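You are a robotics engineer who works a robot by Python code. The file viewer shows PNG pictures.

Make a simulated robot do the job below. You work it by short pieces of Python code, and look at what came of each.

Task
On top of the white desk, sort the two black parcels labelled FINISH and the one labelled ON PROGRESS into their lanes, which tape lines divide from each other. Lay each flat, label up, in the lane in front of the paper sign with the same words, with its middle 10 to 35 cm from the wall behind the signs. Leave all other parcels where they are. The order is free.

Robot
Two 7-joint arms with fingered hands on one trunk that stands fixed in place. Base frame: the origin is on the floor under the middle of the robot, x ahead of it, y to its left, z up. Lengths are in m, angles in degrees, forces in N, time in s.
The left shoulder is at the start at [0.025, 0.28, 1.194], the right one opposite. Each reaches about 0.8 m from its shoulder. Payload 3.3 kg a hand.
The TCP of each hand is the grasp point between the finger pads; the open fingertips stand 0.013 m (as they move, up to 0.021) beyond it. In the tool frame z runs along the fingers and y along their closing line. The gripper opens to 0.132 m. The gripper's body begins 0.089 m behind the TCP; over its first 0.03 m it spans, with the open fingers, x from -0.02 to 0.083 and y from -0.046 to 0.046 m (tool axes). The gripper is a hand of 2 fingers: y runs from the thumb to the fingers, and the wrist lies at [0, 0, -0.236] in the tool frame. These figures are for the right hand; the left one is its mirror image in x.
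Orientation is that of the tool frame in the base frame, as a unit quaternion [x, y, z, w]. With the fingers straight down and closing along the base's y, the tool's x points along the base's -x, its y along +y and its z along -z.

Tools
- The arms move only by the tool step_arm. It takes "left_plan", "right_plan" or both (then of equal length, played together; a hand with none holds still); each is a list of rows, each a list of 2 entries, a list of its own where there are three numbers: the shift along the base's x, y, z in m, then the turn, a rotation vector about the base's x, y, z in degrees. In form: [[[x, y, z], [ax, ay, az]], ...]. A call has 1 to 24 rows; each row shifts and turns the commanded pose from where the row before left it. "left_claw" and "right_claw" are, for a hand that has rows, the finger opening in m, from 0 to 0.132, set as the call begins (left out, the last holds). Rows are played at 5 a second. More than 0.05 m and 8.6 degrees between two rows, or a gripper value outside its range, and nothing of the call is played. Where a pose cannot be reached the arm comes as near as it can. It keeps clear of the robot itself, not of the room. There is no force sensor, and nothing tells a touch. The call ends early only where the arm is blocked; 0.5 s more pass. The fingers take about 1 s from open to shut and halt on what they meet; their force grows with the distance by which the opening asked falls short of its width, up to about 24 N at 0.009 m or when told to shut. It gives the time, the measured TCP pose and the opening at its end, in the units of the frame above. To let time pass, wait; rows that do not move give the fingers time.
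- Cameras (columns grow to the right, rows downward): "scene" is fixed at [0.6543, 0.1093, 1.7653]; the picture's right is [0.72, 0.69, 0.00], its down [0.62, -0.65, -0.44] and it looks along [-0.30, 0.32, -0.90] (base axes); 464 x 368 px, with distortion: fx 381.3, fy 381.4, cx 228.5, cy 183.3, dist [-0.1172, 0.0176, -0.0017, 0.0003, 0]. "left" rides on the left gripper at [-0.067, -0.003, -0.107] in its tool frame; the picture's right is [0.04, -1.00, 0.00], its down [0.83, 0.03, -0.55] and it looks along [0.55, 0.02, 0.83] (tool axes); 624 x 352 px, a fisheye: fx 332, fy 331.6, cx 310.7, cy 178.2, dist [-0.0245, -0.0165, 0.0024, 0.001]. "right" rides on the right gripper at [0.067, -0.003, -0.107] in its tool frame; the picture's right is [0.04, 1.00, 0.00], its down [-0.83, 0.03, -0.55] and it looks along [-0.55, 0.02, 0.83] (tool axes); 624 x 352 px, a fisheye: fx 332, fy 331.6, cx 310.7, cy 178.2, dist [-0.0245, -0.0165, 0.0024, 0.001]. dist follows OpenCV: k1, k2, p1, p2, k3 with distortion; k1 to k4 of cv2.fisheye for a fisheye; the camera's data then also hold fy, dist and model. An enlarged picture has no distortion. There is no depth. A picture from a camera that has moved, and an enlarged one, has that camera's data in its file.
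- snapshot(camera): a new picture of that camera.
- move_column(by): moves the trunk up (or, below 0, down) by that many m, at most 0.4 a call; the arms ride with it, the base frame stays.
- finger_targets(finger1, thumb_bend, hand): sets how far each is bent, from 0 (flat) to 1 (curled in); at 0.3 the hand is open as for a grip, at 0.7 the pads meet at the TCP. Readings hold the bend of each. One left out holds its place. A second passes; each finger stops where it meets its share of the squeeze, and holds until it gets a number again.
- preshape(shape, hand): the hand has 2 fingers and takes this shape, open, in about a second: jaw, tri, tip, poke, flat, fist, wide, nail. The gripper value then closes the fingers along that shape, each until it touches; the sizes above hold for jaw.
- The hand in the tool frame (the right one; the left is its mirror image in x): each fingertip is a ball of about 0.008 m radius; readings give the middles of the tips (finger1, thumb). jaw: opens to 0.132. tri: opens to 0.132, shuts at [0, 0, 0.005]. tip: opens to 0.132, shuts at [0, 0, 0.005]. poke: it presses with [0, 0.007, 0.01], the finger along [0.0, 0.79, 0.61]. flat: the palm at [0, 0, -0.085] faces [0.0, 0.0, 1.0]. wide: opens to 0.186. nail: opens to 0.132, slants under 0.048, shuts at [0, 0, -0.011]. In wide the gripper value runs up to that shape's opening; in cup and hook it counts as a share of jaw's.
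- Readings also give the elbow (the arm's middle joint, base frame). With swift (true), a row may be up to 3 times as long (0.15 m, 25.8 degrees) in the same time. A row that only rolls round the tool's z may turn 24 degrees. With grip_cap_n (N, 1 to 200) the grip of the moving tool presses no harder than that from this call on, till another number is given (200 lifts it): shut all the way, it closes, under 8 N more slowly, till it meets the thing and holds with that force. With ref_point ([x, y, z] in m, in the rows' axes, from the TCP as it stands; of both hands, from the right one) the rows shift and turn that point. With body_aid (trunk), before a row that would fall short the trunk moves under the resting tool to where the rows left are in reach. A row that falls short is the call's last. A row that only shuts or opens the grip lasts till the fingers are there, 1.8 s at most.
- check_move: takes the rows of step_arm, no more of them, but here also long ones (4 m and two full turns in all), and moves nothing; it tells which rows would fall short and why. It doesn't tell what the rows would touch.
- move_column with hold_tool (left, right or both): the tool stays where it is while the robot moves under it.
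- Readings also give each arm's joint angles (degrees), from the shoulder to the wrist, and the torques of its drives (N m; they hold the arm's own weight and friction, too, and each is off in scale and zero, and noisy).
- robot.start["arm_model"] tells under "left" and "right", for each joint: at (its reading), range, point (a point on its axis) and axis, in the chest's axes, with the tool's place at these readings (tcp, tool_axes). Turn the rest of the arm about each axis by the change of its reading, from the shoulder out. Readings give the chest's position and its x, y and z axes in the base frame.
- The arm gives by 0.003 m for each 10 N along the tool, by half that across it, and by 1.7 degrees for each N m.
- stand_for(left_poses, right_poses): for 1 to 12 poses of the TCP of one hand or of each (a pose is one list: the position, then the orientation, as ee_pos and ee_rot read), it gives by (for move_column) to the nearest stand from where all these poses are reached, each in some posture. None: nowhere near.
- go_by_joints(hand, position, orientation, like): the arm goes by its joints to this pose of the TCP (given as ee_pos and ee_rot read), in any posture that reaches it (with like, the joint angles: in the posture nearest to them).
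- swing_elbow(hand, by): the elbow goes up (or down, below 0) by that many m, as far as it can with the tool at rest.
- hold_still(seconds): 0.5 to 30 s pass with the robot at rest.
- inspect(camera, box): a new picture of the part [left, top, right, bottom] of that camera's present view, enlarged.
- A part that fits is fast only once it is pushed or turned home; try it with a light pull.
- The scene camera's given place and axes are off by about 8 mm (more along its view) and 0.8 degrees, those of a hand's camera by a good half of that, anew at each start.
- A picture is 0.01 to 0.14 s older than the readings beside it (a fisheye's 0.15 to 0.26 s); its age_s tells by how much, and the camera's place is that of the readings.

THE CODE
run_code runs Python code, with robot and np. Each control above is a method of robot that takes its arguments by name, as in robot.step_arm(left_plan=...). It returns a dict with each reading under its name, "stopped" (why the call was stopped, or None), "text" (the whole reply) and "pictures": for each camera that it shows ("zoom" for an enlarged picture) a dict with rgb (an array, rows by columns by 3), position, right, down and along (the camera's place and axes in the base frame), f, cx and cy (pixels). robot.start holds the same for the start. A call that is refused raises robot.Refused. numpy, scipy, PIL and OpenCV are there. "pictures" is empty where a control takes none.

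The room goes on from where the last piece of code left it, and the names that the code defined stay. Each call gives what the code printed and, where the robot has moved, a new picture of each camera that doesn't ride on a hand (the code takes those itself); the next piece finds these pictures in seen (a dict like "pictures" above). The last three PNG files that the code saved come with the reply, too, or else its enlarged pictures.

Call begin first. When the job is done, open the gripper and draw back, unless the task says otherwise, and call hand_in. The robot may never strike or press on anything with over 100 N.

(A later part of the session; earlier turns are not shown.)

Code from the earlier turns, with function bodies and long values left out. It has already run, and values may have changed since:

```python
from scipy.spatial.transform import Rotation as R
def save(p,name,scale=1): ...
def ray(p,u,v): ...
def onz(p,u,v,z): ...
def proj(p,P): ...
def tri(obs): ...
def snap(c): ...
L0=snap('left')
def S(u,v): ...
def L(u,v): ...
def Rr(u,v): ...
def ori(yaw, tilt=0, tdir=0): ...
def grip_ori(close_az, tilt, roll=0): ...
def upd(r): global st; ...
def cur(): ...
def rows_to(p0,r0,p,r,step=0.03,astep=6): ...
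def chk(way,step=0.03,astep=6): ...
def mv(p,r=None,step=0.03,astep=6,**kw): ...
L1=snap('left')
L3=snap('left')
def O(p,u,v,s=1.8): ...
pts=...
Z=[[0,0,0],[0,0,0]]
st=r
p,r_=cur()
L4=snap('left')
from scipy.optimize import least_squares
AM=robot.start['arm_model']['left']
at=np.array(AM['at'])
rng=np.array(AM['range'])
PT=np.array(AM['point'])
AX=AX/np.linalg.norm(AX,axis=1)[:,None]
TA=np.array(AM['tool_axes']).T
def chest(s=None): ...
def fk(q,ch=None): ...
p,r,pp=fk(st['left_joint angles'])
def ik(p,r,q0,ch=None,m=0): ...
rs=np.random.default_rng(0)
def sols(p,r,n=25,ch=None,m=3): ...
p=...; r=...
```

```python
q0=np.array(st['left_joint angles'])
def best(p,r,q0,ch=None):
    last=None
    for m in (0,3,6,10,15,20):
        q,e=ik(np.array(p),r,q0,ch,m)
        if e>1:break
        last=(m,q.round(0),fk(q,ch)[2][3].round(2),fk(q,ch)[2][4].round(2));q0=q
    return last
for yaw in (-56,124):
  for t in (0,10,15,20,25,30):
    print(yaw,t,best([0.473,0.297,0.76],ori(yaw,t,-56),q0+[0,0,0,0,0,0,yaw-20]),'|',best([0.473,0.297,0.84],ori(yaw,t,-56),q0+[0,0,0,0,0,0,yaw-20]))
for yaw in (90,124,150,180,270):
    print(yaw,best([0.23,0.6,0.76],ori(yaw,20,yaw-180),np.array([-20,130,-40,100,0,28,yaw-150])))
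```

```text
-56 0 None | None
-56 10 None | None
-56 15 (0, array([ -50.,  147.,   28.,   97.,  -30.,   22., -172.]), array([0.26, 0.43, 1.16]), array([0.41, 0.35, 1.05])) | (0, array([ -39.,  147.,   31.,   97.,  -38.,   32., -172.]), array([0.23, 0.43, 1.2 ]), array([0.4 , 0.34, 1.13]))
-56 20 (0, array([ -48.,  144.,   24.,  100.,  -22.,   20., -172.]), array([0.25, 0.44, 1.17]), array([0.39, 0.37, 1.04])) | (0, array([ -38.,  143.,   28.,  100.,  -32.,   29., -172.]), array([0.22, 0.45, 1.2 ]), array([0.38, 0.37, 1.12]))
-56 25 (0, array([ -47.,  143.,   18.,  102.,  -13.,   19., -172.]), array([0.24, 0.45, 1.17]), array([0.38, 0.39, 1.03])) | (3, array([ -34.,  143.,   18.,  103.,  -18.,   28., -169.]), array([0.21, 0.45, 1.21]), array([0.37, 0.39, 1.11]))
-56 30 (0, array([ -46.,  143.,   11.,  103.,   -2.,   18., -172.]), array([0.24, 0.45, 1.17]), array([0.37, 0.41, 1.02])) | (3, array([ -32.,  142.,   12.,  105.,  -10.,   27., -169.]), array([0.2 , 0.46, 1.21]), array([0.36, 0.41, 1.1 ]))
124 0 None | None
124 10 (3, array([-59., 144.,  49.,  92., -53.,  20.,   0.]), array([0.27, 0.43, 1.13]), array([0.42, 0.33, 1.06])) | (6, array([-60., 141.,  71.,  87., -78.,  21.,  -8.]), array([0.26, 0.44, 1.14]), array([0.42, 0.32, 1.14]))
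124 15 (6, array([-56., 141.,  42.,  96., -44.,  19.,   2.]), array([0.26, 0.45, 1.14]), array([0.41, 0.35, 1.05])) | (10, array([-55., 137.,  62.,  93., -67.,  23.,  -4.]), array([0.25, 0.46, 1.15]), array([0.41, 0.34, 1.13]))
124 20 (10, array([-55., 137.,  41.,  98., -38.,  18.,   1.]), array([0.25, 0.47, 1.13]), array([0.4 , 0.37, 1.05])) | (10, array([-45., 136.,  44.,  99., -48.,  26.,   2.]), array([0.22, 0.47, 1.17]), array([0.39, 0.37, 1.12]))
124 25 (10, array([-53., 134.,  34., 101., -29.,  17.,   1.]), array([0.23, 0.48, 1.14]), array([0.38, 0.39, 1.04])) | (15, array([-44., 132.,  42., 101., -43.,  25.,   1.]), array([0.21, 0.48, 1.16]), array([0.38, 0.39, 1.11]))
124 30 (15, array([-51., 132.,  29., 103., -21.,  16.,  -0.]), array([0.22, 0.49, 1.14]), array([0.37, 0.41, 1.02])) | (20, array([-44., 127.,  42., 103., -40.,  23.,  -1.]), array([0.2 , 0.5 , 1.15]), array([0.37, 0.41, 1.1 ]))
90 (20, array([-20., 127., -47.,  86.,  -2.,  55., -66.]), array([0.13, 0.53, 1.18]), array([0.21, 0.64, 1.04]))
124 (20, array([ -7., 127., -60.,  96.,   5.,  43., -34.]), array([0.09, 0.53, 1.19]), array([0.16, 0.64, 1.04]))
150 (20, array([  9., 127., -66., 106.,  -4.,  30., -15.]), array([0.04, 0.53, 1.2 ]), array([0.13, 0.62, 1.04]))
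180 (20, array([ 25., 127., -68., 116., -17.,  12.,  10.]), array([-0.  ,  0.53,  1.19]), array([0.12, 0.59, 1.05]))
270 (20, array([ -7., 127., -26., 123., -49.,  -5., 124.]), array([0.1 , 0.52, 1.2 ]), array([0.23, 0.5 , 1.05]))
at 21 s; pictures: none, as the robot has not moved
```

```python
G1=ori(124,18,-56)
t=chk([([0.42,0.42,0.90],ori(80,15,20)),([0.43,0.38,0.88],ori(124,12,-20)),([0.473,0.297,0.84],G1),([0.473,0.297,0.76],G1),([0.473,0.297,0.85],G1),([0.22,0.61,0.85],ori(90,18,-90)),([0.22,0.61,0.76],ori(90,18,-90))])
if 'every row' in t['text']:
    mv([0.42,0.42,0.90],ori(80,15,20),astep=8);robot.hold_still(seconds=0.5)
    L5=snap('left');save(L5,'l5.png',1.8)
    mv([0.43,0.38,0.88],ori(124,12,-20),astep=8);robot.hold_still(seconds=0.5)
    L6=snap('left');save(L6,'l6.png',1.8)
    mv([0.473,0.297,0.84],G1);robot.hold_still(seconds=0.5)
    L7=snap('left');save(L7,'l7.png',1.8)
```

```text
every row is in reach
left fingertips at the last pose, as now bent (base frame): [[0.146, 0.609, 0.754], [0.295, 0.609, 0.755]]
t 23.2 stopped None pos [0.4193 0.4196 0.8999] w 0.1311 elb [0.1622, 0.4889, 1.2113] q [-24.6, 131.5, 38.3, 109.9, -71.6, 18.9, -49.7] chest [0.0227, 0.0029, 1.0425]
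 err [-0.0007 -0.0004 -0.0001] 0.32
t 25.4 stopped None pos [0.4315 0.3794 0.8781] w 0.1311 elb [0.1797, 0.4889, 1.1929] q [-32.4, 130.3, 43.8, 105.6, -67.6, 23.2, -5.5] chest [0.0228, 0.003, 1.0425]
 err [ 0.0015 -0.0006 -0.0019] 0.08
t 27.2 stopped None pos [0.4727 0.2978 0.8403] w 0.1311 elb [0.2273, 0.463, 1.1644] q [-46.9, 136.1, 50.0, 98.1, -54.6, 25.3, 0.8] chest [0.0241, 0.002, 1.0429]
 err [-0.0003  0.0008  0.0003] 0.38
at 28 s; pictures: scene, l5.png, l6.png, l7.png
```

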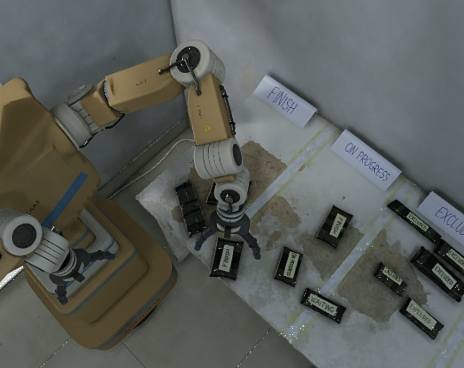

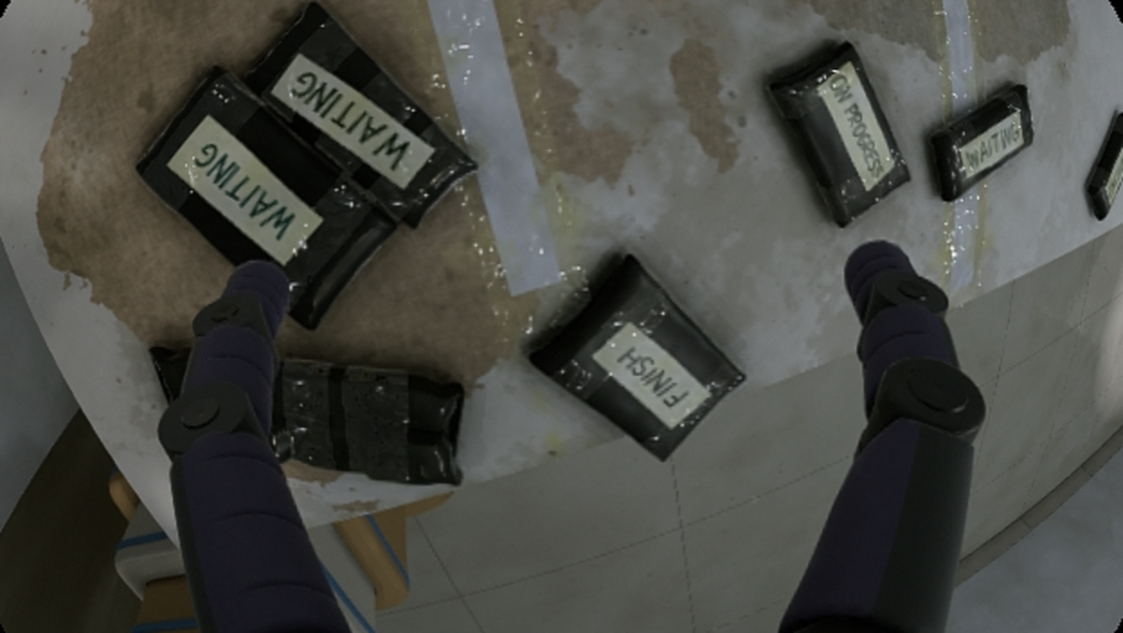

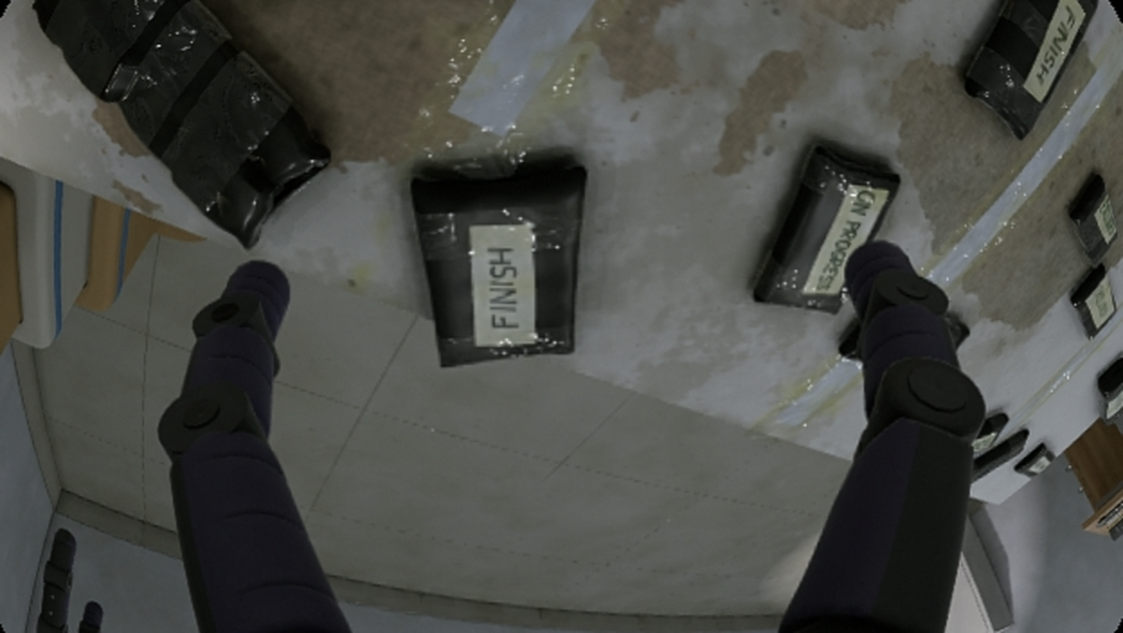

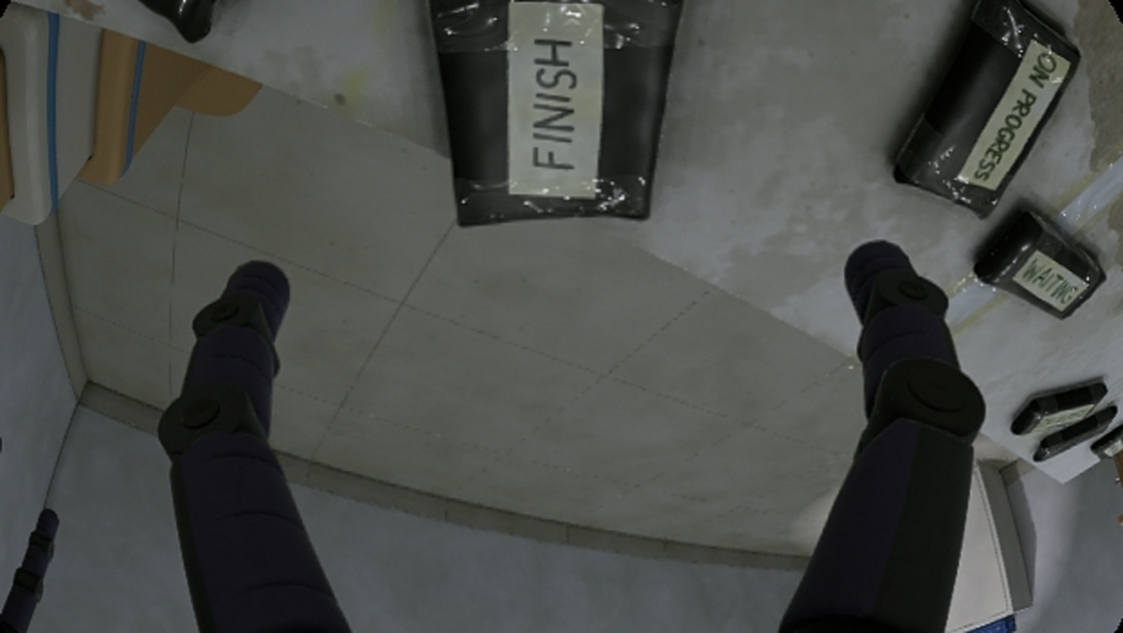

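```python
add=dict(
 tapeA=[O(L4,610,297),O(L5,562,283),O(L6,503,135)],
 tapeB=[O(L4,597,340),O(L5,512,296),O(L6,449,112)],
 F1a=[O(L4,618,235),O(L5,630,254),O(L6,586,168)],
 F1b=[O(L4,796,198),O(L5,746,377),O(L6,573,351),O(L7,648,217)],
 F1c=[O(L4,822,310),O(L5,664,460),O(L6,442,365),O(L7,459,224)],
 F1d=[O(L4,651,359),O(L5,529,357),O(L6,412,180)],
 F1l1=[O(L4,670,269),O(L5,629,322),O(L6,531,223)],
 F1l2=[O(L4,786,237),O(L5,711,393),O(L6,535,344),O(L7,598,198)],
 F1l3=[O(L4,795,287),O(L5,671,428),O(L6,476,346),O(L7,509,193)],
 F1l4=[O(L4,678,315),O(L5,593,356),O(L6,470,226)],
 OPl1=[O(L5,851,62),O(L6,889,191),O(L7,1070,62)],
 OPl2=[O(L5,895,163),O(L7,995,190)],
 OPl3=[O(L5,868,191),O(L6,802,293),O(L7,956,179)],
 OPl4=[O(L5,817,79),O(L6,850,185),O(L7,1031,39)],
 F2l2=[O(L6,1041,102)],F2l3=[O(L6,1024,85)],
)
allp={k:list(v)+add.get(k,[]) for k,v in pts.items()}
def corr(p,x):
    B=np.array([p['right'],p['down'],p['along']]).T
    q=dict(p);q['position']=np.array(p['position'])+B@x[:3]
    B2=B@R.from_rotvec(x[3:6]).as_matrix()
    q['right'],q['down'],q['along']=B2.T
    return q
names=list(allp)
X0=np.array([tri(allp[k])[0] for k in names])
toolcam=dict(L7);pc,rc=cur()
toolcam['position']=rc.inv().apply(np.array(L7['position'])-pc)
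for k in ('right','down','along'): toolcam[k]=rc.inv().apply(np.array(L7[k]))
print(toolcam['position'])
def res(v,wt=0.3):
    x=v[:6];X=v[6:].reshape(-1,3);o=[]
    for k,P in zip(names,X):
        for p,u,w in allp[k]: o+=list(proj(corr(p,x),P)[0]-[u,w])
    tc=corr(toolcam,x)
    o+=list(wt*(proj(tc,[0,0.0742,0.005])[0]-np.array(O(0,258,292)[1:])))
    o+=list(wt*(proj(tc,[0,-0.0745,0.005])[0]-np.array(O(0,876,272)[1:])))
    o+=list(x[:3]/0.004)+list(x[3:]/0.008)
    return np.array(o)
for wt in (0,0.5):
    s=least_squares(res,np.r_[np.zeros(6),X0.ravel()],args=(wt,),loss='soft_l1',x_scale=0.01)
    HE=s.x[:6];print('HE',HE[:3],np.degrees(HE[3:]),'rms',np.sqrt(np.mean(s.fun**2)))
    XX=dict(zip(names,s.x[6:].reshape(-1,3)))
    print((proj(corr(toolcam,HE),[[0,0.0742,0.005],[0,-0.0745,0.005]])+.5)*1.8-.5)
    for k in names: print(k,XX[k],end='; ')
    print()
```

```text
[-0.0672 -0.0026 -0.1074]
HE [0.0021 0.0034 0.0014] [ 0.5125 -0.4044 -0.0371] rms 0.8131521476137771
[[251.992  297.201 ]
 [868.5233 275.9048]]
tapeA [0.4405 0.3564 0.7457]; tapeB [0.4152 0.3565 0.7462]; spot [0.601  0.6632 0.7485]; F1a [0.4745 0.3635 0.7556]; F1b [0.529  0.2709 0.7554]; F1c [0.4715 0.2312 0.7549]; F1d [0.4143 0.3245 0.752 ]; F1l1 [0.4653 0.3334 0.7639]; F1l2 [0.5034 0.2739 0.7637]; F1l3 [0.4775 0.2603 0.7637]; F1l4 [0.4434 0.3208 0.7638]; OPa [0.6173 0.4449 0.7589]; OPb [0.6544 0.3613 0.7592]; OPc [0.6012 0.343  0.7544]; OPd [0.5631 0.4279 0.7559]; OPl1 [0.6091 0.4372 0.7642]; OPl2 [0.639  0.3755 0.7609]; OPl3 [0.6148 0.3641 0.7624]; OPl4 [0.5859 0.4263 0.7633]; F2a [0.6531 0.6296 0.7618]; F2b [0.6733 0.5193 0.7587]; F2c [0.6131 0.508  0.7568]; F2d [0.591  0.6163 0.7598]; F2l1 [0.6437 0.6064 0.7694]; F2l2 [0.6576 0.5424 0.7662]; F2l3 [0.634  0.5365 0.7677]; F2l4 [0.6162 0.6019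 0.7683]; W [0.4165 0.4232 0.7524]; 
HE [0.0013 0.0044 0.0004] [ 0.5853 -0.299  -0.0608] rms 0.8327128193095273
[[255.5718 293.6373]
 [868.2996 272.7959]]
tapeA [0.4399 0.3565 0.7473]; tapeB [0.4146 0.3567 0.7475]; spot [0.6003 0.6635 0.749 ]; F1a [0.4739 0.3636 0.7569]; F1b [0.5283 0.2712 0.757 ]; F1c [0.471  0.2315 0.7564]; F1d [0.4138 0.3247 0.7535]; F1l1 [0.4647 0.3335 0.7655]; F1l2 [0.5028 0.2742 0.7653]; F1l3 [0.4769 0.2606 0.7653]; F1l4 [0.4428 0.321  0.7654]; OPa [0.6165 0.4451 0.7599]; OPb [0.6535 0.3615 0.7604]; OPc [0.6004 0.3433 0.7556]; OPd [0.5624 0.4281 0.757 ]; OPl1 [0.6082 0.4374 0.7657]; OPl2 [0.6381 0.3757 0.7625]; OPl3 [0.6139 0.3644 0.764 ]; OPl4 [0.585  0.4265 0.7648]; F2a [0.6523 0.6299 0.7623]; F2b [0.6726 0.5195 0.7595]; F2c [0.6123 0.5082 0.7575]; F2d [0.5902 0.6166 0.7604]; F2l1 [0.643  0.6067 0.77  ]; F2l2 [0.6565 0.5424 0.7677]; F2l3 [0.633  0.5365 0.7691]; F2l4 [0.6154 0.6022 0.7688]; W [0.4158 0.4234 0.7532];
at 28 s; pictures: none, as the robot has not moved
```

```python
def C(p): return corr(p,HE)
G1=ori(122.5,18,122.5-180)
mv([0.471,0.299,0.785],G1,step=0.02,left_claw=0.108)
La=snap('left');save(La,'la.png',1.8)
print(st['left_joint torques'])
mv([0.471,0.299,0.767],G1,step=0.008)
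print(st['left_joint torques'])
mv([0.471,0.299,0.7615],G1,step=0.004)
print(st['left_joint torques'],st['left_fingertips'])
Lb=snap('left');save(Lb,'lb.png',1.8)
z=robot.inspect(camera='scene',box=[185,215,275,295]);save(z['pictures']['zoom'],'z.png',1.5)
```

```text
t 28.7 stopped None pos [0.4716 0.2983 0.7864] w 0.1112 elb [0.2402, 0.4683, 1.1399] q [-53.6, 135.7, 47.5, 98.8, -48.4, 19.6, -1.5] chest [0.0243, 0.002, 1.0429]
 err [ 0.0006 -0.0007  0.0014] 0.26
[16.19, 2.94, 4.49, -1.21, 0.74, 0.03, -0.02]
t 30.0 stopped None pos [0.4734 0.2979 0.7745] w 0.1096 elb [0.2397, 0.4747, 1.1308] q [-56.1, 134.3, 48.9, 100.2, -47.7, 14.6, -2.5] chest [0.0214, 0.0016, 1.0433]
 err [ 0.0024 -0.0011  0.0075] 2.79
[4.44, 1.66, -1.29, 0.51, -1.75, 1.39, 0.33]
t 31.3 stopped None pos [0.4744 0.3005 0.7737] w 0.1084 elb [0.2397, 0.4758, 1.131] q [-56.5, 134.3, 48.7, 100.3, -47.0, 13.2, -2.2] chest [0.019, 0.0001, 1.0439]
 err [0.0034 0.0015 0.0122] 4.01
[-9.65, 1.36, -7.59, 2.88, -4.4, 3.4, 0.86] [[-0.0003, 0.0626, 0.0047], [0.0001, -0.0669, 0.0033]]
at 31 s; pictures: scene, la.png, lb.png, z.png
```

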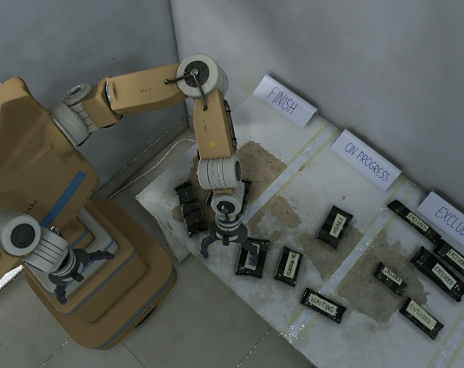

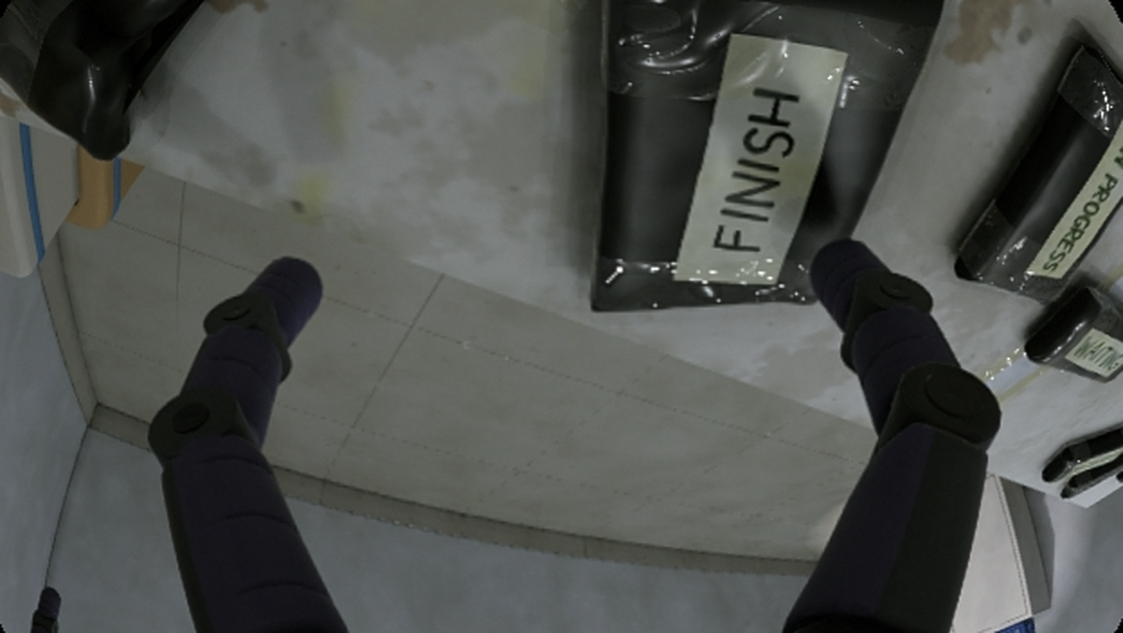

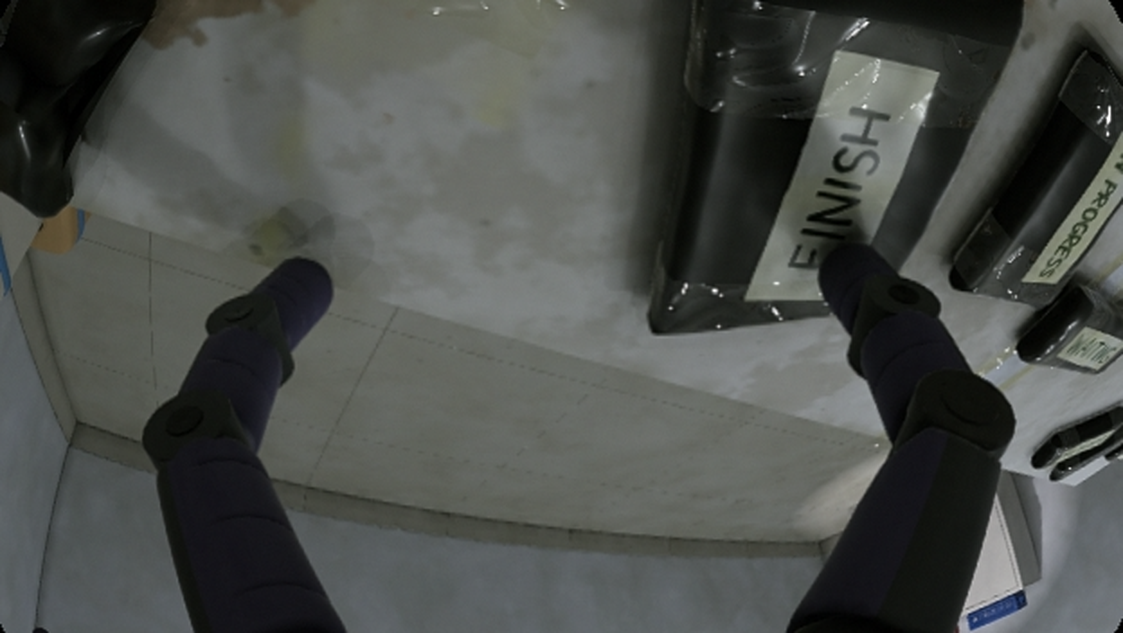

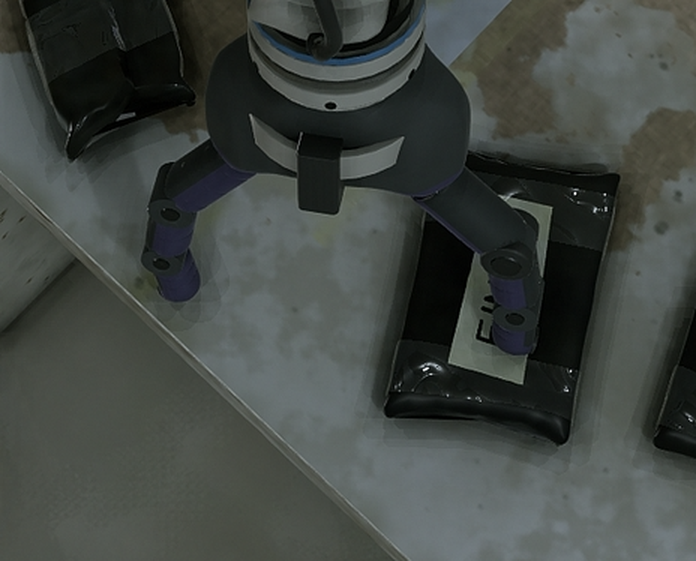

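```python
upd(robot.step_arm(left_plan=[[[0,0,0.02],[0,0,0]]]*3))
print(st['left_joint torques'])
mv([0.47,0.34,0.86],G1)
robot.hold_still(seconds=1.0)
L8=snap('left');save(L8,'l8.png',1.8)
S1=snap('scene');save(S1,'s1.png',2.5)
```

```text
t 32.4 stopped None pos [0.4697 0.3002 0.8147] w 0.0995 elb [0.2353, 0.4669, 1.1518] q [-50.6, 136.1, 48.6, 96.1, -52.2, 26.2, -2.1] chest [0.0228, 0.0024, 1.0424]
[15.83, 3.18, 4.07, -1.25, 0.56, 0.05, -0.1]
t 33.4 stopped None pos [0.4681 0.3404 0.8582] w 0.1055 elb [0.2098, 0.4807, 1.1713] q [-42.2, 133.4, 45.2, 93.7, -57.1, 31.5, -9.0] chest [0.0226, 0.0027, 1.0425]
 err [-0.0019  0.0004 -0.0018] 0.65
at 34 s; pictures: scene, l8.png, s1.png
```

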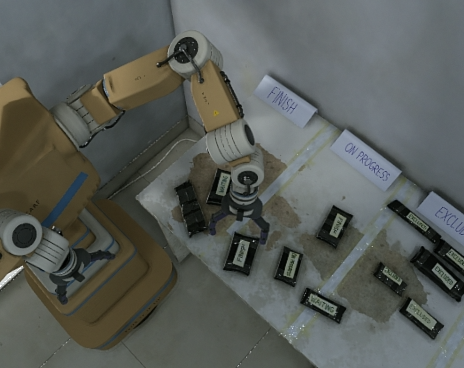

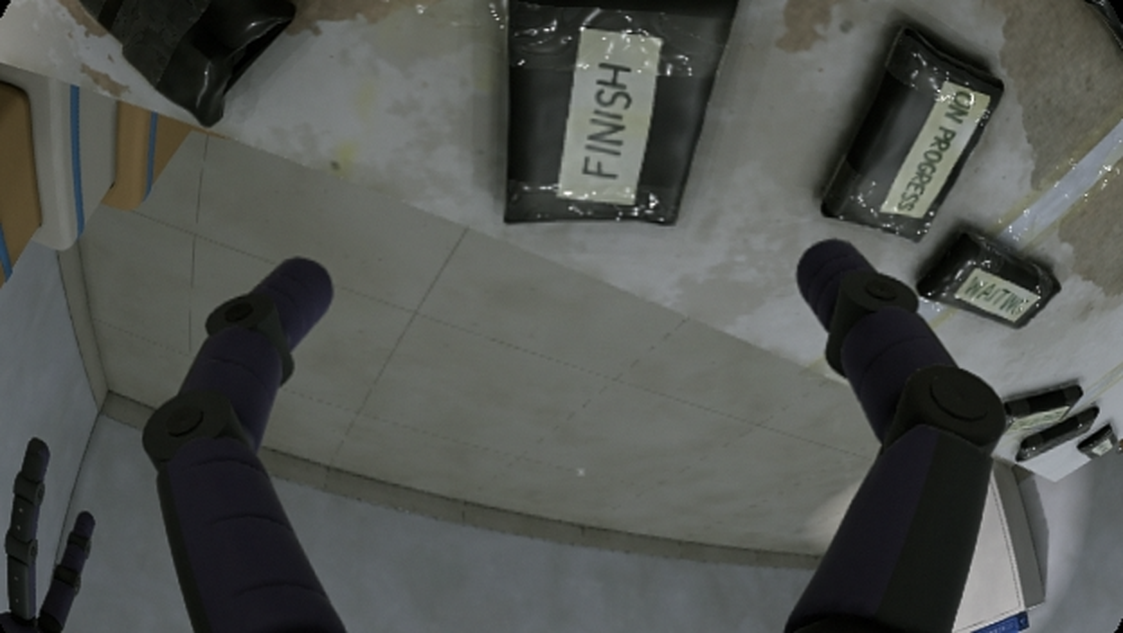

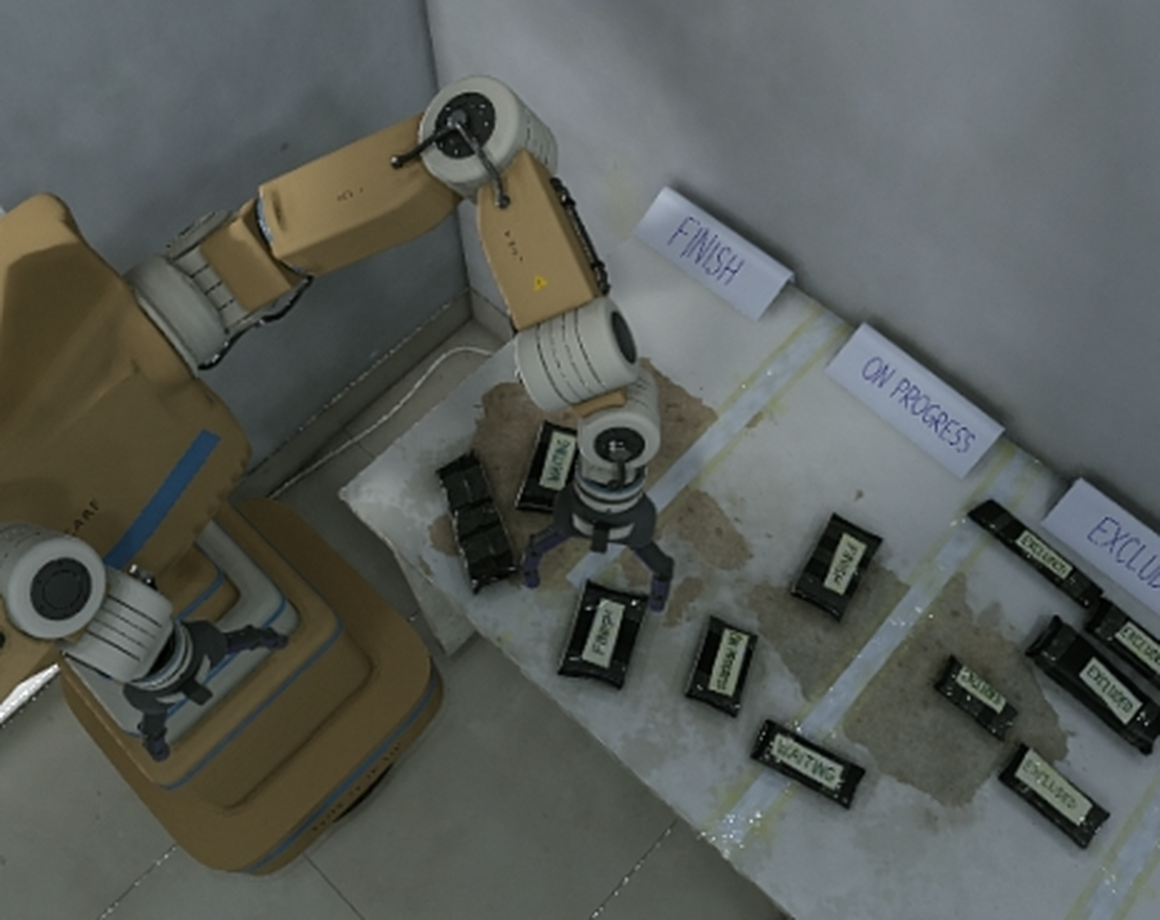

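```python
def W(p,u,v,z,s=1.8): return onz(*O(C(p),u,v,s),z)
lab0=np.array([XX[k] for k in('F1l1','F1l2','F1l3','F1l4')])
cen0=np.mean([XX[k] for k in('F1a','F1b','F1c','F1d')],0)
def rigid(A,B):
    a=A[:,:2]-A[:,:2].mean(0);b=B[:,:2]-B[:,:2].mean(0)
    th=np.arctan2((a[:,0]*b[:,1]-a[:,1]*b[:,0]).sum(),(a*b).sum())
    M=np.array([[np.cos(th),-np.sin(th)],[np.sin(th),np.cos(th)]])
    return np.degrees(th),(lambda P:M@(np.array(P)[:2]-A[:,:2].mean(0))+B[:,:2].mean(0)),np.abs(a@M.T-b).max()
for nm,p,uv in [('L7',L7,[(603,4),(598,198),(509,193),(510,2)]),('La',La,[(847,53),(776,284),(675,279),(730,35)]),('L8',L8,[(661,39),(634,205),(557,198),(582,27)])]:
    B=np.array([W(p,*x,0.7654) for x in uv]);th,T,e=rigid(lab0,B);print(nm,th,T(cen0),e)
c1=T(cen0);yaw1=122.3+th
print([W(L8,505,222,0.756),W(L8,674,224,0.756)])
G1=ori(yaw1,18,yaw1-180)
P1=np.r_[c1,0]+0.0015*np.array([np.cos(np.radians(yaw1)),np.sin(np.radians(yaw1)),0])
t=chk([(P1+[0,0,0.80],G1),(P1+[0,0,0.76],G1)])
mv(P1+[0,0,0.795],G1,step=0.02,left_claw=0.115)
robot.hold_still(seconds=0.5)
La=snap('left');save(La,'la.png',1.8)
```

```text
L7 -0.10268574154112597 [0.472  0.2983] 0.0006724489874899292
La -1.5821611325456608 [0.5033 0.335 ] 0.0004250511526953278
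L8 -5.761295297205515 [0.4921 0.3357] 0.0007903500271094141
[array([0.485 , 0.2691, 0.756 ]), array([0.5463, 0.3038, 0.756 ])]
every row is in reach
left fingertips at the last pose, as now bent (base frame): [[0.437, 0.308, 0.755], [0.548, 0.364, 0.756]]
t 35.8 stopped None pos [0.4915 0.3365 0.7936] w 0.1118 elb [0.241, 0.4671, 1.1396] q [-54.2, 136.0, 45.2, 87.1, -49.6, 28.5, -16.5] chest [0.0235, 0.0021, 1.0445]
 err [ 0.     -0.0006 -0.0014] 0.26
at 36 s; pictures: scene, la.png
```

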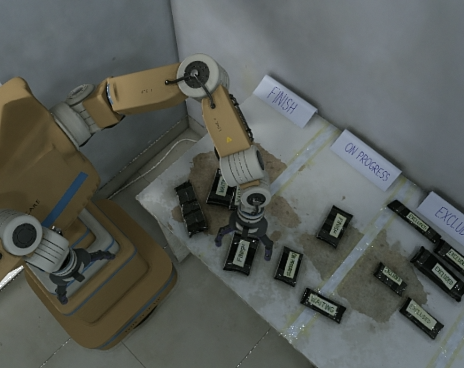

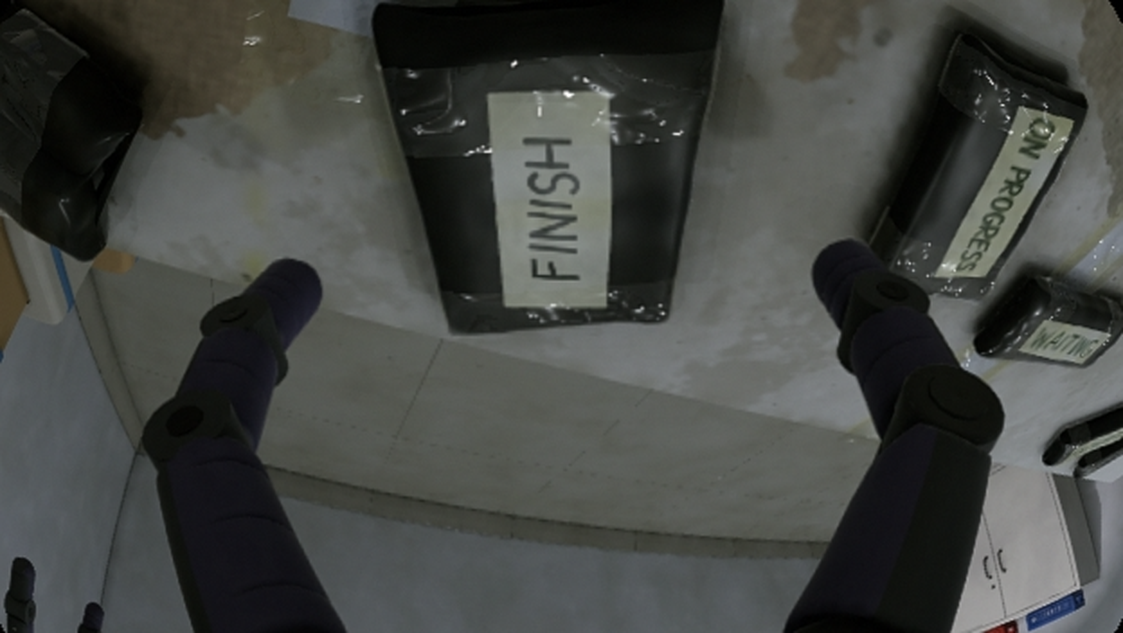

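```python
def jac(q):
    p,r,_=fk(q);J=np.zeros((3,7))
    for i in range(7):
        d=np.array(q,float);d[i]+=0.1;J[:,i]=(fk(d)[0]-p)/np.radians(0.1)
    return J
def down(zs,xy,G,thr=7):
    t0=np.array(st['left_joint torques'])
    for z in zs:
        p0,r0=cur()
        r=robot.step_arm(left_plan=rows_to(p0,r0,[xy[0],xy[1],z],G,0.008))
        globals()['st']=r
        dt=np.array(r['left_joint torques'])-t0;J=jac(r['left_joint angles'])
        F=-np.linalg.lstsq(J.T[2:6],dt[2:6],rcond=None)[0]
        fz=-(J[2]@dt)/(J[2]@J[2])
        print(round(z,4),r['left_ee_pos'],'ang',np.degrees((cur()[1]*G.inv()).magnitude()).round(2),'dt',dt.round(2),'fz',fz.round(1),r['stopped'])
        if fz>thr or r['stopped']: print('touch');return False
    return True
down([0.782,0.772,0.766,0.762],P1,G1)
Lb=snap('left');save(Lb,'lb.png',1.8)
```

```text
0.782 [0.4913, 0.337, 0.7834] ang 0.12 dt [ 1.47 -0.53 -0.03  0.35  0.2  -0.16  0.05] fz -2.0 None
0.772 [0.4927, 0.3382, 0.7712] ang 0.28 dt [ 0.5   0.14  0.12 -0.05  0.26 -0.15  0.07] fz -1.0 None
0.766 [0.4909, 0.3366, 0.7651] ang 0.34 dt [ 0.49 -0.74  0.11  0.4   0.27 -0.16  0.06] fz -0.7 None
0.762 [0.493, 0.3367, 0.7638] ang 0.36 dt [ 0.69 -0.23 -0.28  0.02  0.02 -0.02  0.07] fz -0.8 None
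at 39 s; pictures: scene, lb.png
```

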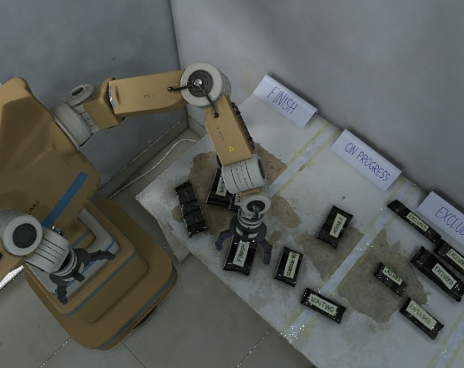

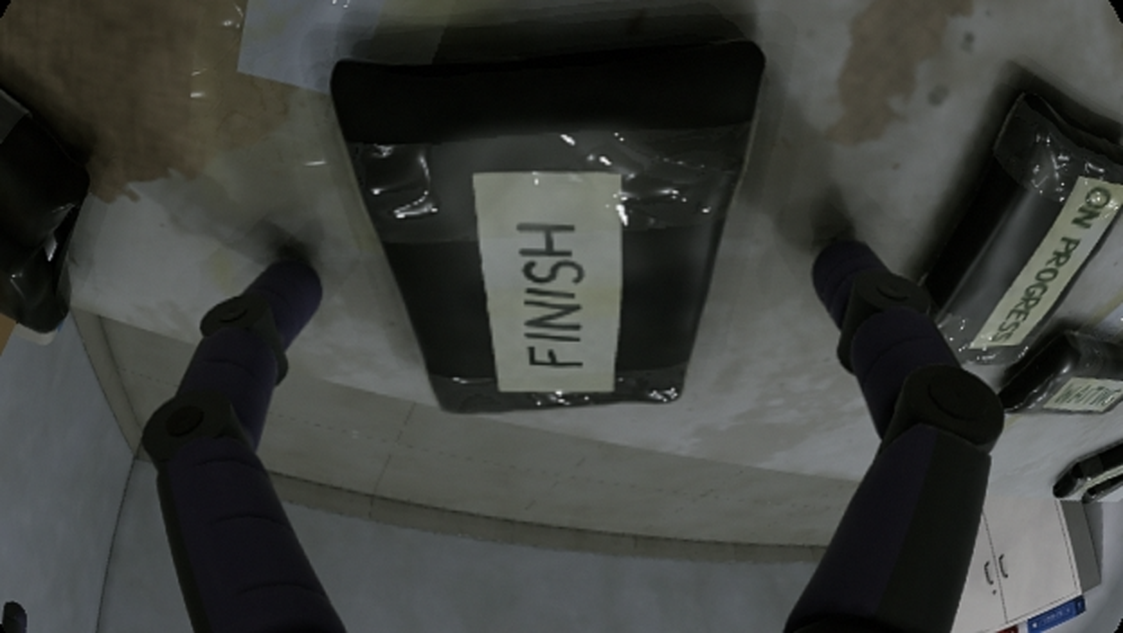

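```python
down([0.7612],P1,G1)
upd(robot.step_arm(left_plan=[Z]*7,left_claw=0.0,grip_cap_n=12))
print(st['left_fingertips'],st['left_joint torques'])
zg1=cur()[0][2]
Lb=snap('left');save(Lb,'lb.png',1.8)
upd(robot.step_arm(left_plan=[[[0,0,0.007],[0,0,0]]]*5))
robot.hold_still(seconds=0.5)
Lc=snap('left');save(Lc,'lc.png',1.8)
z=robot.inspect(camera='scene',box=[195,205,285,285]);save(z['pictures']['zoom'],'z.png',1.5)
```

```text
0.7612 [0.4906, 0.3372, 0.7641] ang 0.54 dt [-1.69  0.01 -0.68  0.43 -0.37 -0.05 -0.08] fz 3.4 None
t 41.3 stopped None pos [0.4899 0.337  0.7639] w 0.0905 elb [0.2469, 0.469, 1.1263] q [-58.6, 135.8, 44.6, 86.4, -46.0, 26.5, -16.3] chest [0.0232, 0.0017, 1.0446]
[[0.0003, 0.052, 0.0052], [-0.0002, -0.0581, 0.0041]] [14.73, 1.94, 2.89, -1.04, 0.4, -0.66, -0.05]
t 42.8 stopped None pos [0.4897 0.3376 0.7959] w 0.0647 elb [0.2397, 0.4674, 1.1446] q [-53.4, 136.0, 44.3, 87.3, -49.1, 29.2, -15.8] chest [0.0237, 0.002, 1.0445]
at 43 s; pictures: scene, lb.png, lc.png, z.png
```

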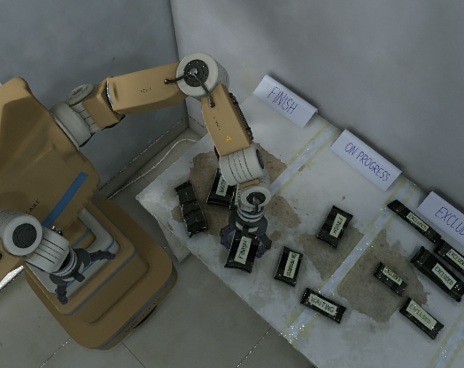

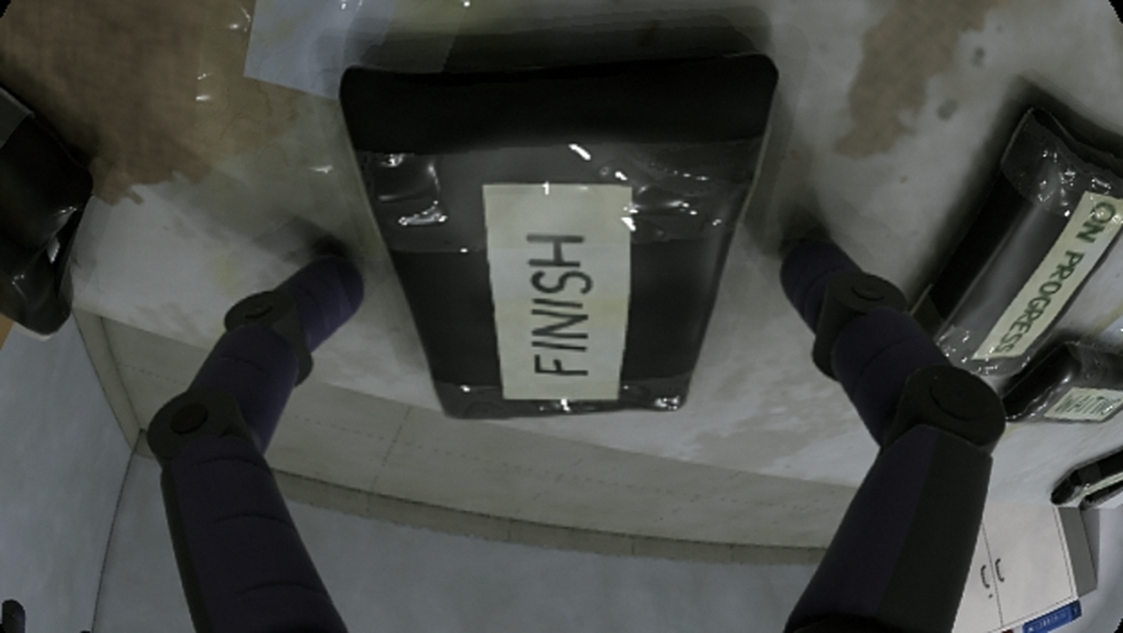

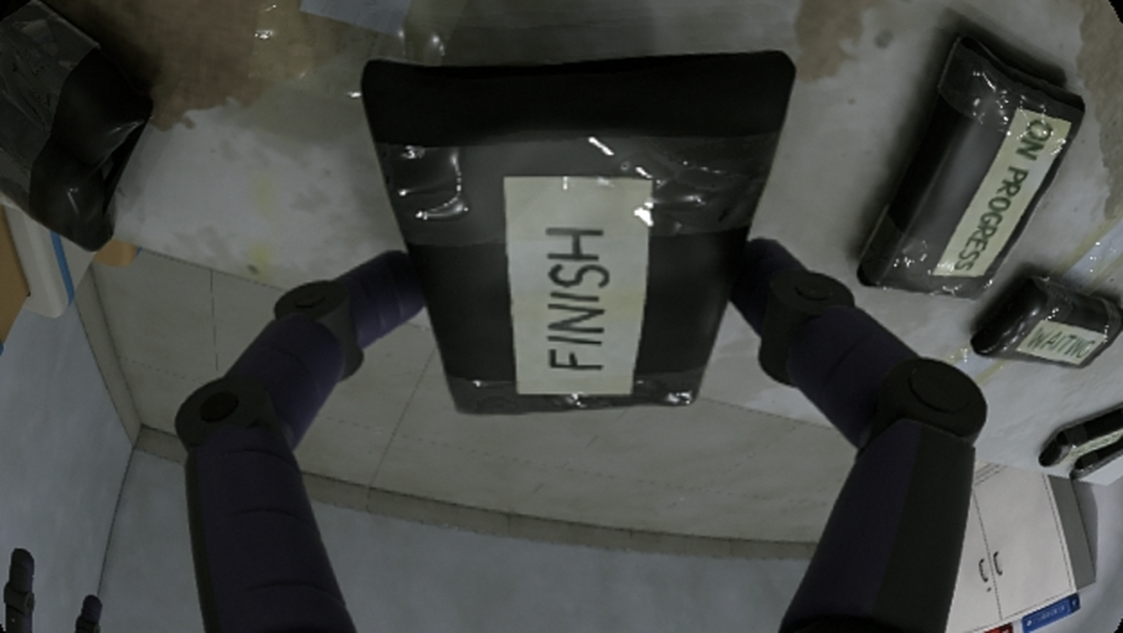

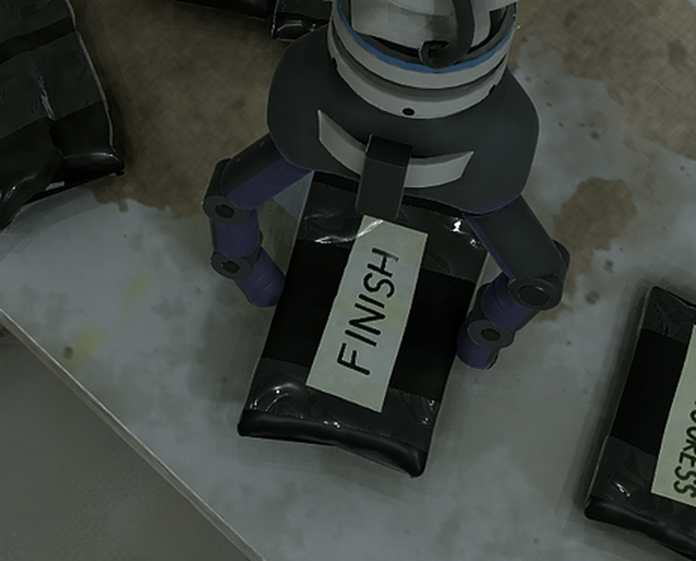

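```python
print('wall',W(L3,72,470,0.75),W(L3,110,115,0.75),W(L1,27,300,0.75),'sign',W(L1,76,384,0.75),W(L1,127,604,0.75),W(L3,133,418,0.75),W(L3,168,131,0.75))
print('waiting',W(L1,325,375,0.757),W(L1,346,454,0.757),W(L1,389,532,0.757))
print('left edge',W(L0,144,248,0.75,1.6),W(L0,400,230,0.75,1.6),'tape2',W(L3,400,55,0.75),W(L3,600,40,0.75))
GP=ori(90,18,-90)
way=[(P1+[0,0,0.85],G1),([0.33,0.52,0.85],ori(100,18,-80)),([0.22,0.615,0.85],GP),([0.22,0.615,0.795],GP)]
t=chk(way)
if 'every row' in t['text']:
    for p,r in way: mv(p,r,step=0.022)
robot.hold_still(seconds=0.5)
Lc=snap('left');save(Lc,'lc.png',1.8)
S1=snap('scene');save(S1,'s1.png',2.5)
```

```text
wall [0.4253 0.8504 0.75  ] [0.716  0.8503 0.75  ] [0.434  0.8487 0.75  ] sign [0.3594 0.774  0.75  ] [0.1535 0.7677 0.75  ] [0.4692 0.773  0.75  ] [0.6827 0.7687 0.75  ]
waiting [0.3708 0.5149 0.757 ] [0.3191 0.5049 0.757 ] [0.2656 0.4809 0.757 ]
left edge [0.1553 0.7687 0.75  ] [0.1542 0.4946 0.75  ] tape2 [0.7095 0.5777 0.75  ] [0.7094 0.445  0.75  ]
every row is in reach
left fingertips at the last pose, as now bent (base frame): [[0.182, 0.614, 0.79], [0.264, 0.614, 0.791]]
t 44.2 stopped None pos [0.4901 0.3373 0.8518] w 0.0647 elb [0.2288, 0.4595, 1.1668] q [-46.6, 137.6, 45.1, 85.1, -55.5, 35.5, -17.3] chest [0.024, 0.0025, 1.044]
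 err [-0.0014  0.0002  0.0018] 0.3
t 47.0 stopped None pos [0.331  0.5199 0.848 ] w 0.0646 elb [0.1067, 0.5376, 1.1636] q [-11.8, 117.2, 5.9, 88.5, -70.4, 43.2, -69.1] chest [0.0211, 0.0026, 1.043]
 err [ 0.001  -0.0001 -0.002 ] 0.23
t 48.8 stopped None pos [0.2211 0.6152 0.8498] w 0.0646 elb [0.069, 0.5305, 1.1865] q [2.7, 122.8, -31.1, 79.1, -67.2, 55.5, -103.2] chest [0.0222, 0.0038, 1.0442]
 err [ 0.0011  0.0002 -0.0002] 0.43
t 49.9 stopped None pos [0.219  0.6145 0.7943] w 0.0646 elb [0.0679, 0.5475, 1.1547] q [2.1, 115.7, -31.5, 80.1, -63.4, 48.6, -100.4] chest [0.0222, 0.0039, 1.0442]
 err [-0.001  -0.0005 -0.0007] 0.44
at 50 s; pictures: scene, lc.png, s1.png
```

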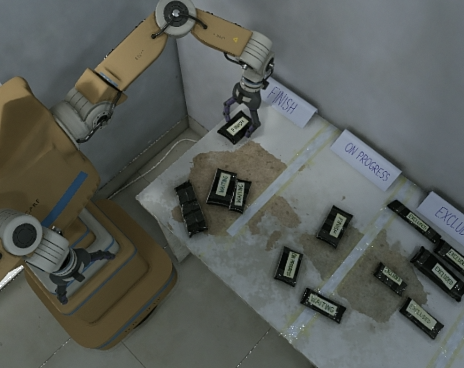

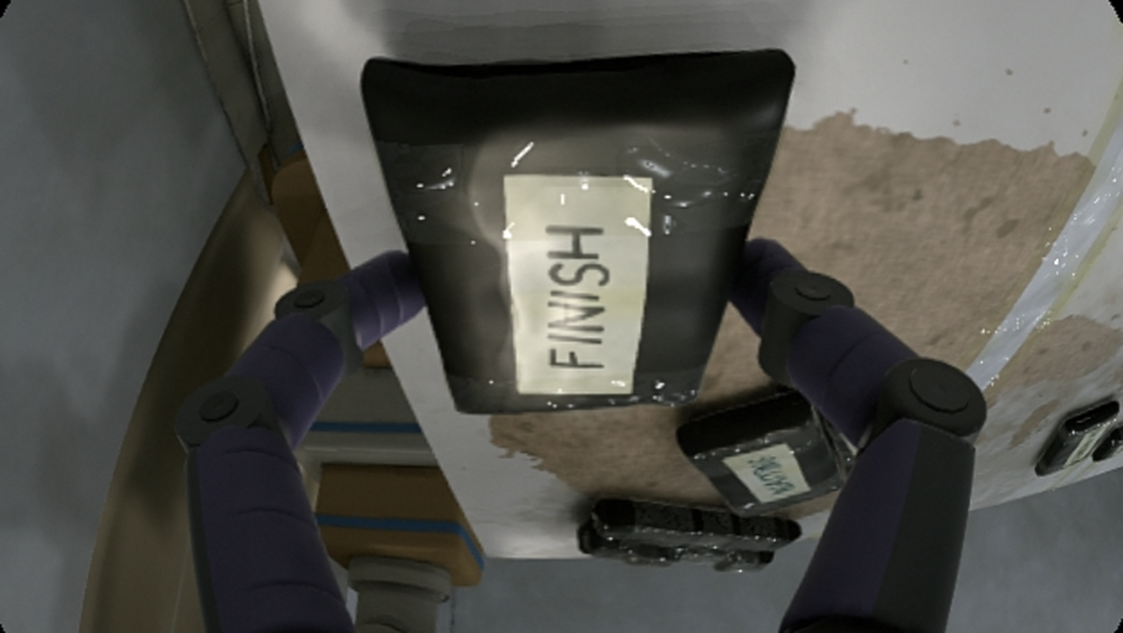

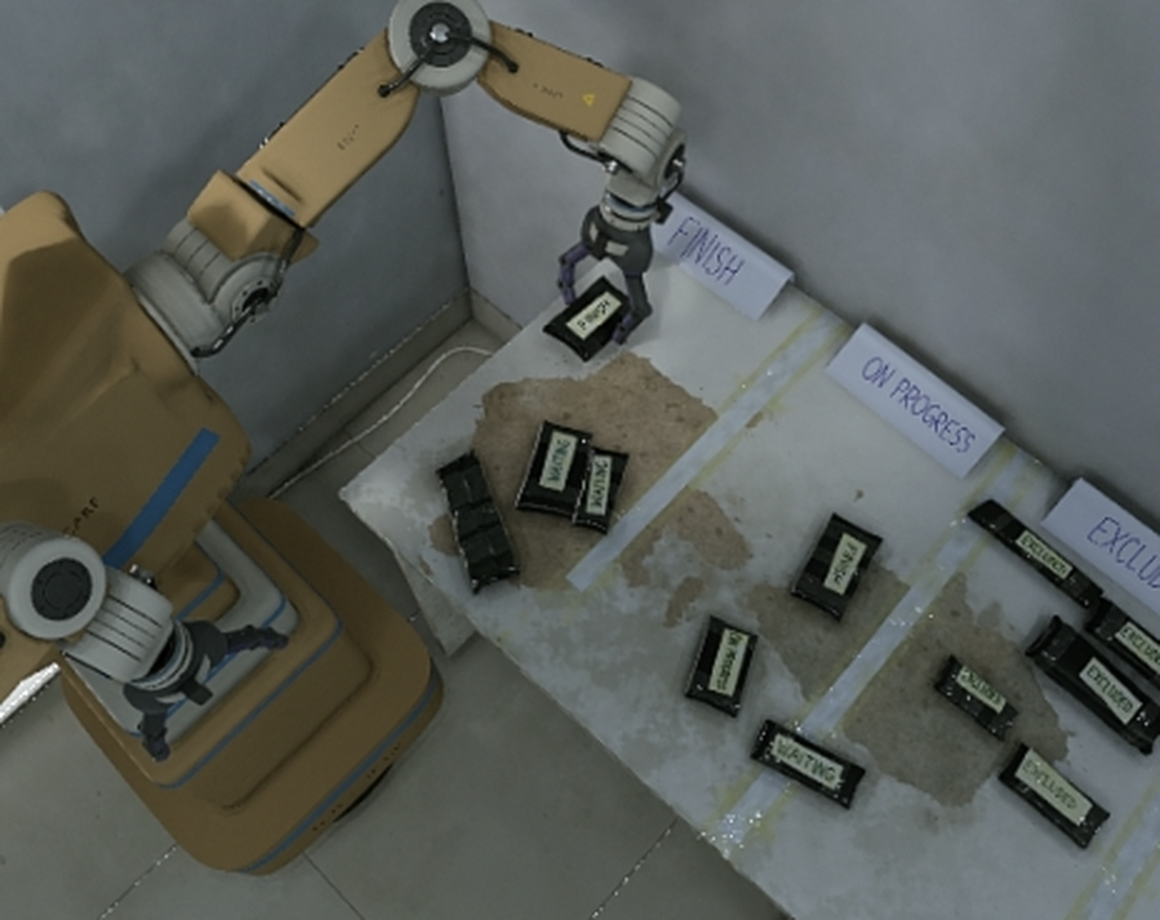

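```python
down([0.778,0.769,0.7655],[0.22,0.622],GP,thr=5)
upd(robot.step_arm(left_plan=[Z]*4,left_claw=0.095))
print(st['left_fingertips'])
Lb=snap('left');save(Lb,'lb.png',1.8)
upd(robot.step_arm(left_plan=[[[0,0,0.006],[0,0,0]]]*3+[[[0,0,0.02],[0,0,0]]]*3))
robot.hold_still(seconds=0.5)
Lc=snap('left');save(Lc,'lc.png',1.8)
```

```text
0.778 [0.2196, 0.6236, 0.7785] ang 0.29 dt [ 0.75  0.46 -0.43  0.31 -0.01 -0.12  0.03] fz -1.0 None
0.769 [0.2192, 0.6219, 0.7691] ang 0.31 dt [ 0.64 -0.2  -0.36  0.33 -0.01 -0.07 -0.02] fz 0.2 None
0.7655 [0.2208, 0.6199, 0.7649] ang 0.32 dt [ 0.88  0.17 -0.58  0.04  0.1   0.01 -0.03] fz -0.7 None
t 55.4 stopped None pos [0.2208 0.62   0.7652] w 0.0961 elb [0.0767, 0.5554, 1.14] q [-1.8, 112.1, -30.6, 77.1, -60.4, 47.3, -101.0] chest [0.0222, 0.0037, 1.0442]
[[0.0005, 0.0557, 0.0059], [0.0005, -0.0561, 0.0052]]
t 57.2 stopped None pos [0.2215 0.6192 0.8437] w 0.0961 elb [0.0761, 0.5348, 1.1858] q [-0.6, 122.6, -31.4, 77.2, -64.6, 57.3, -103.7] chest [0.0222, 0.0037, 1.0442]
at 58 s; pictures: scene, lb.png, lc.png
```

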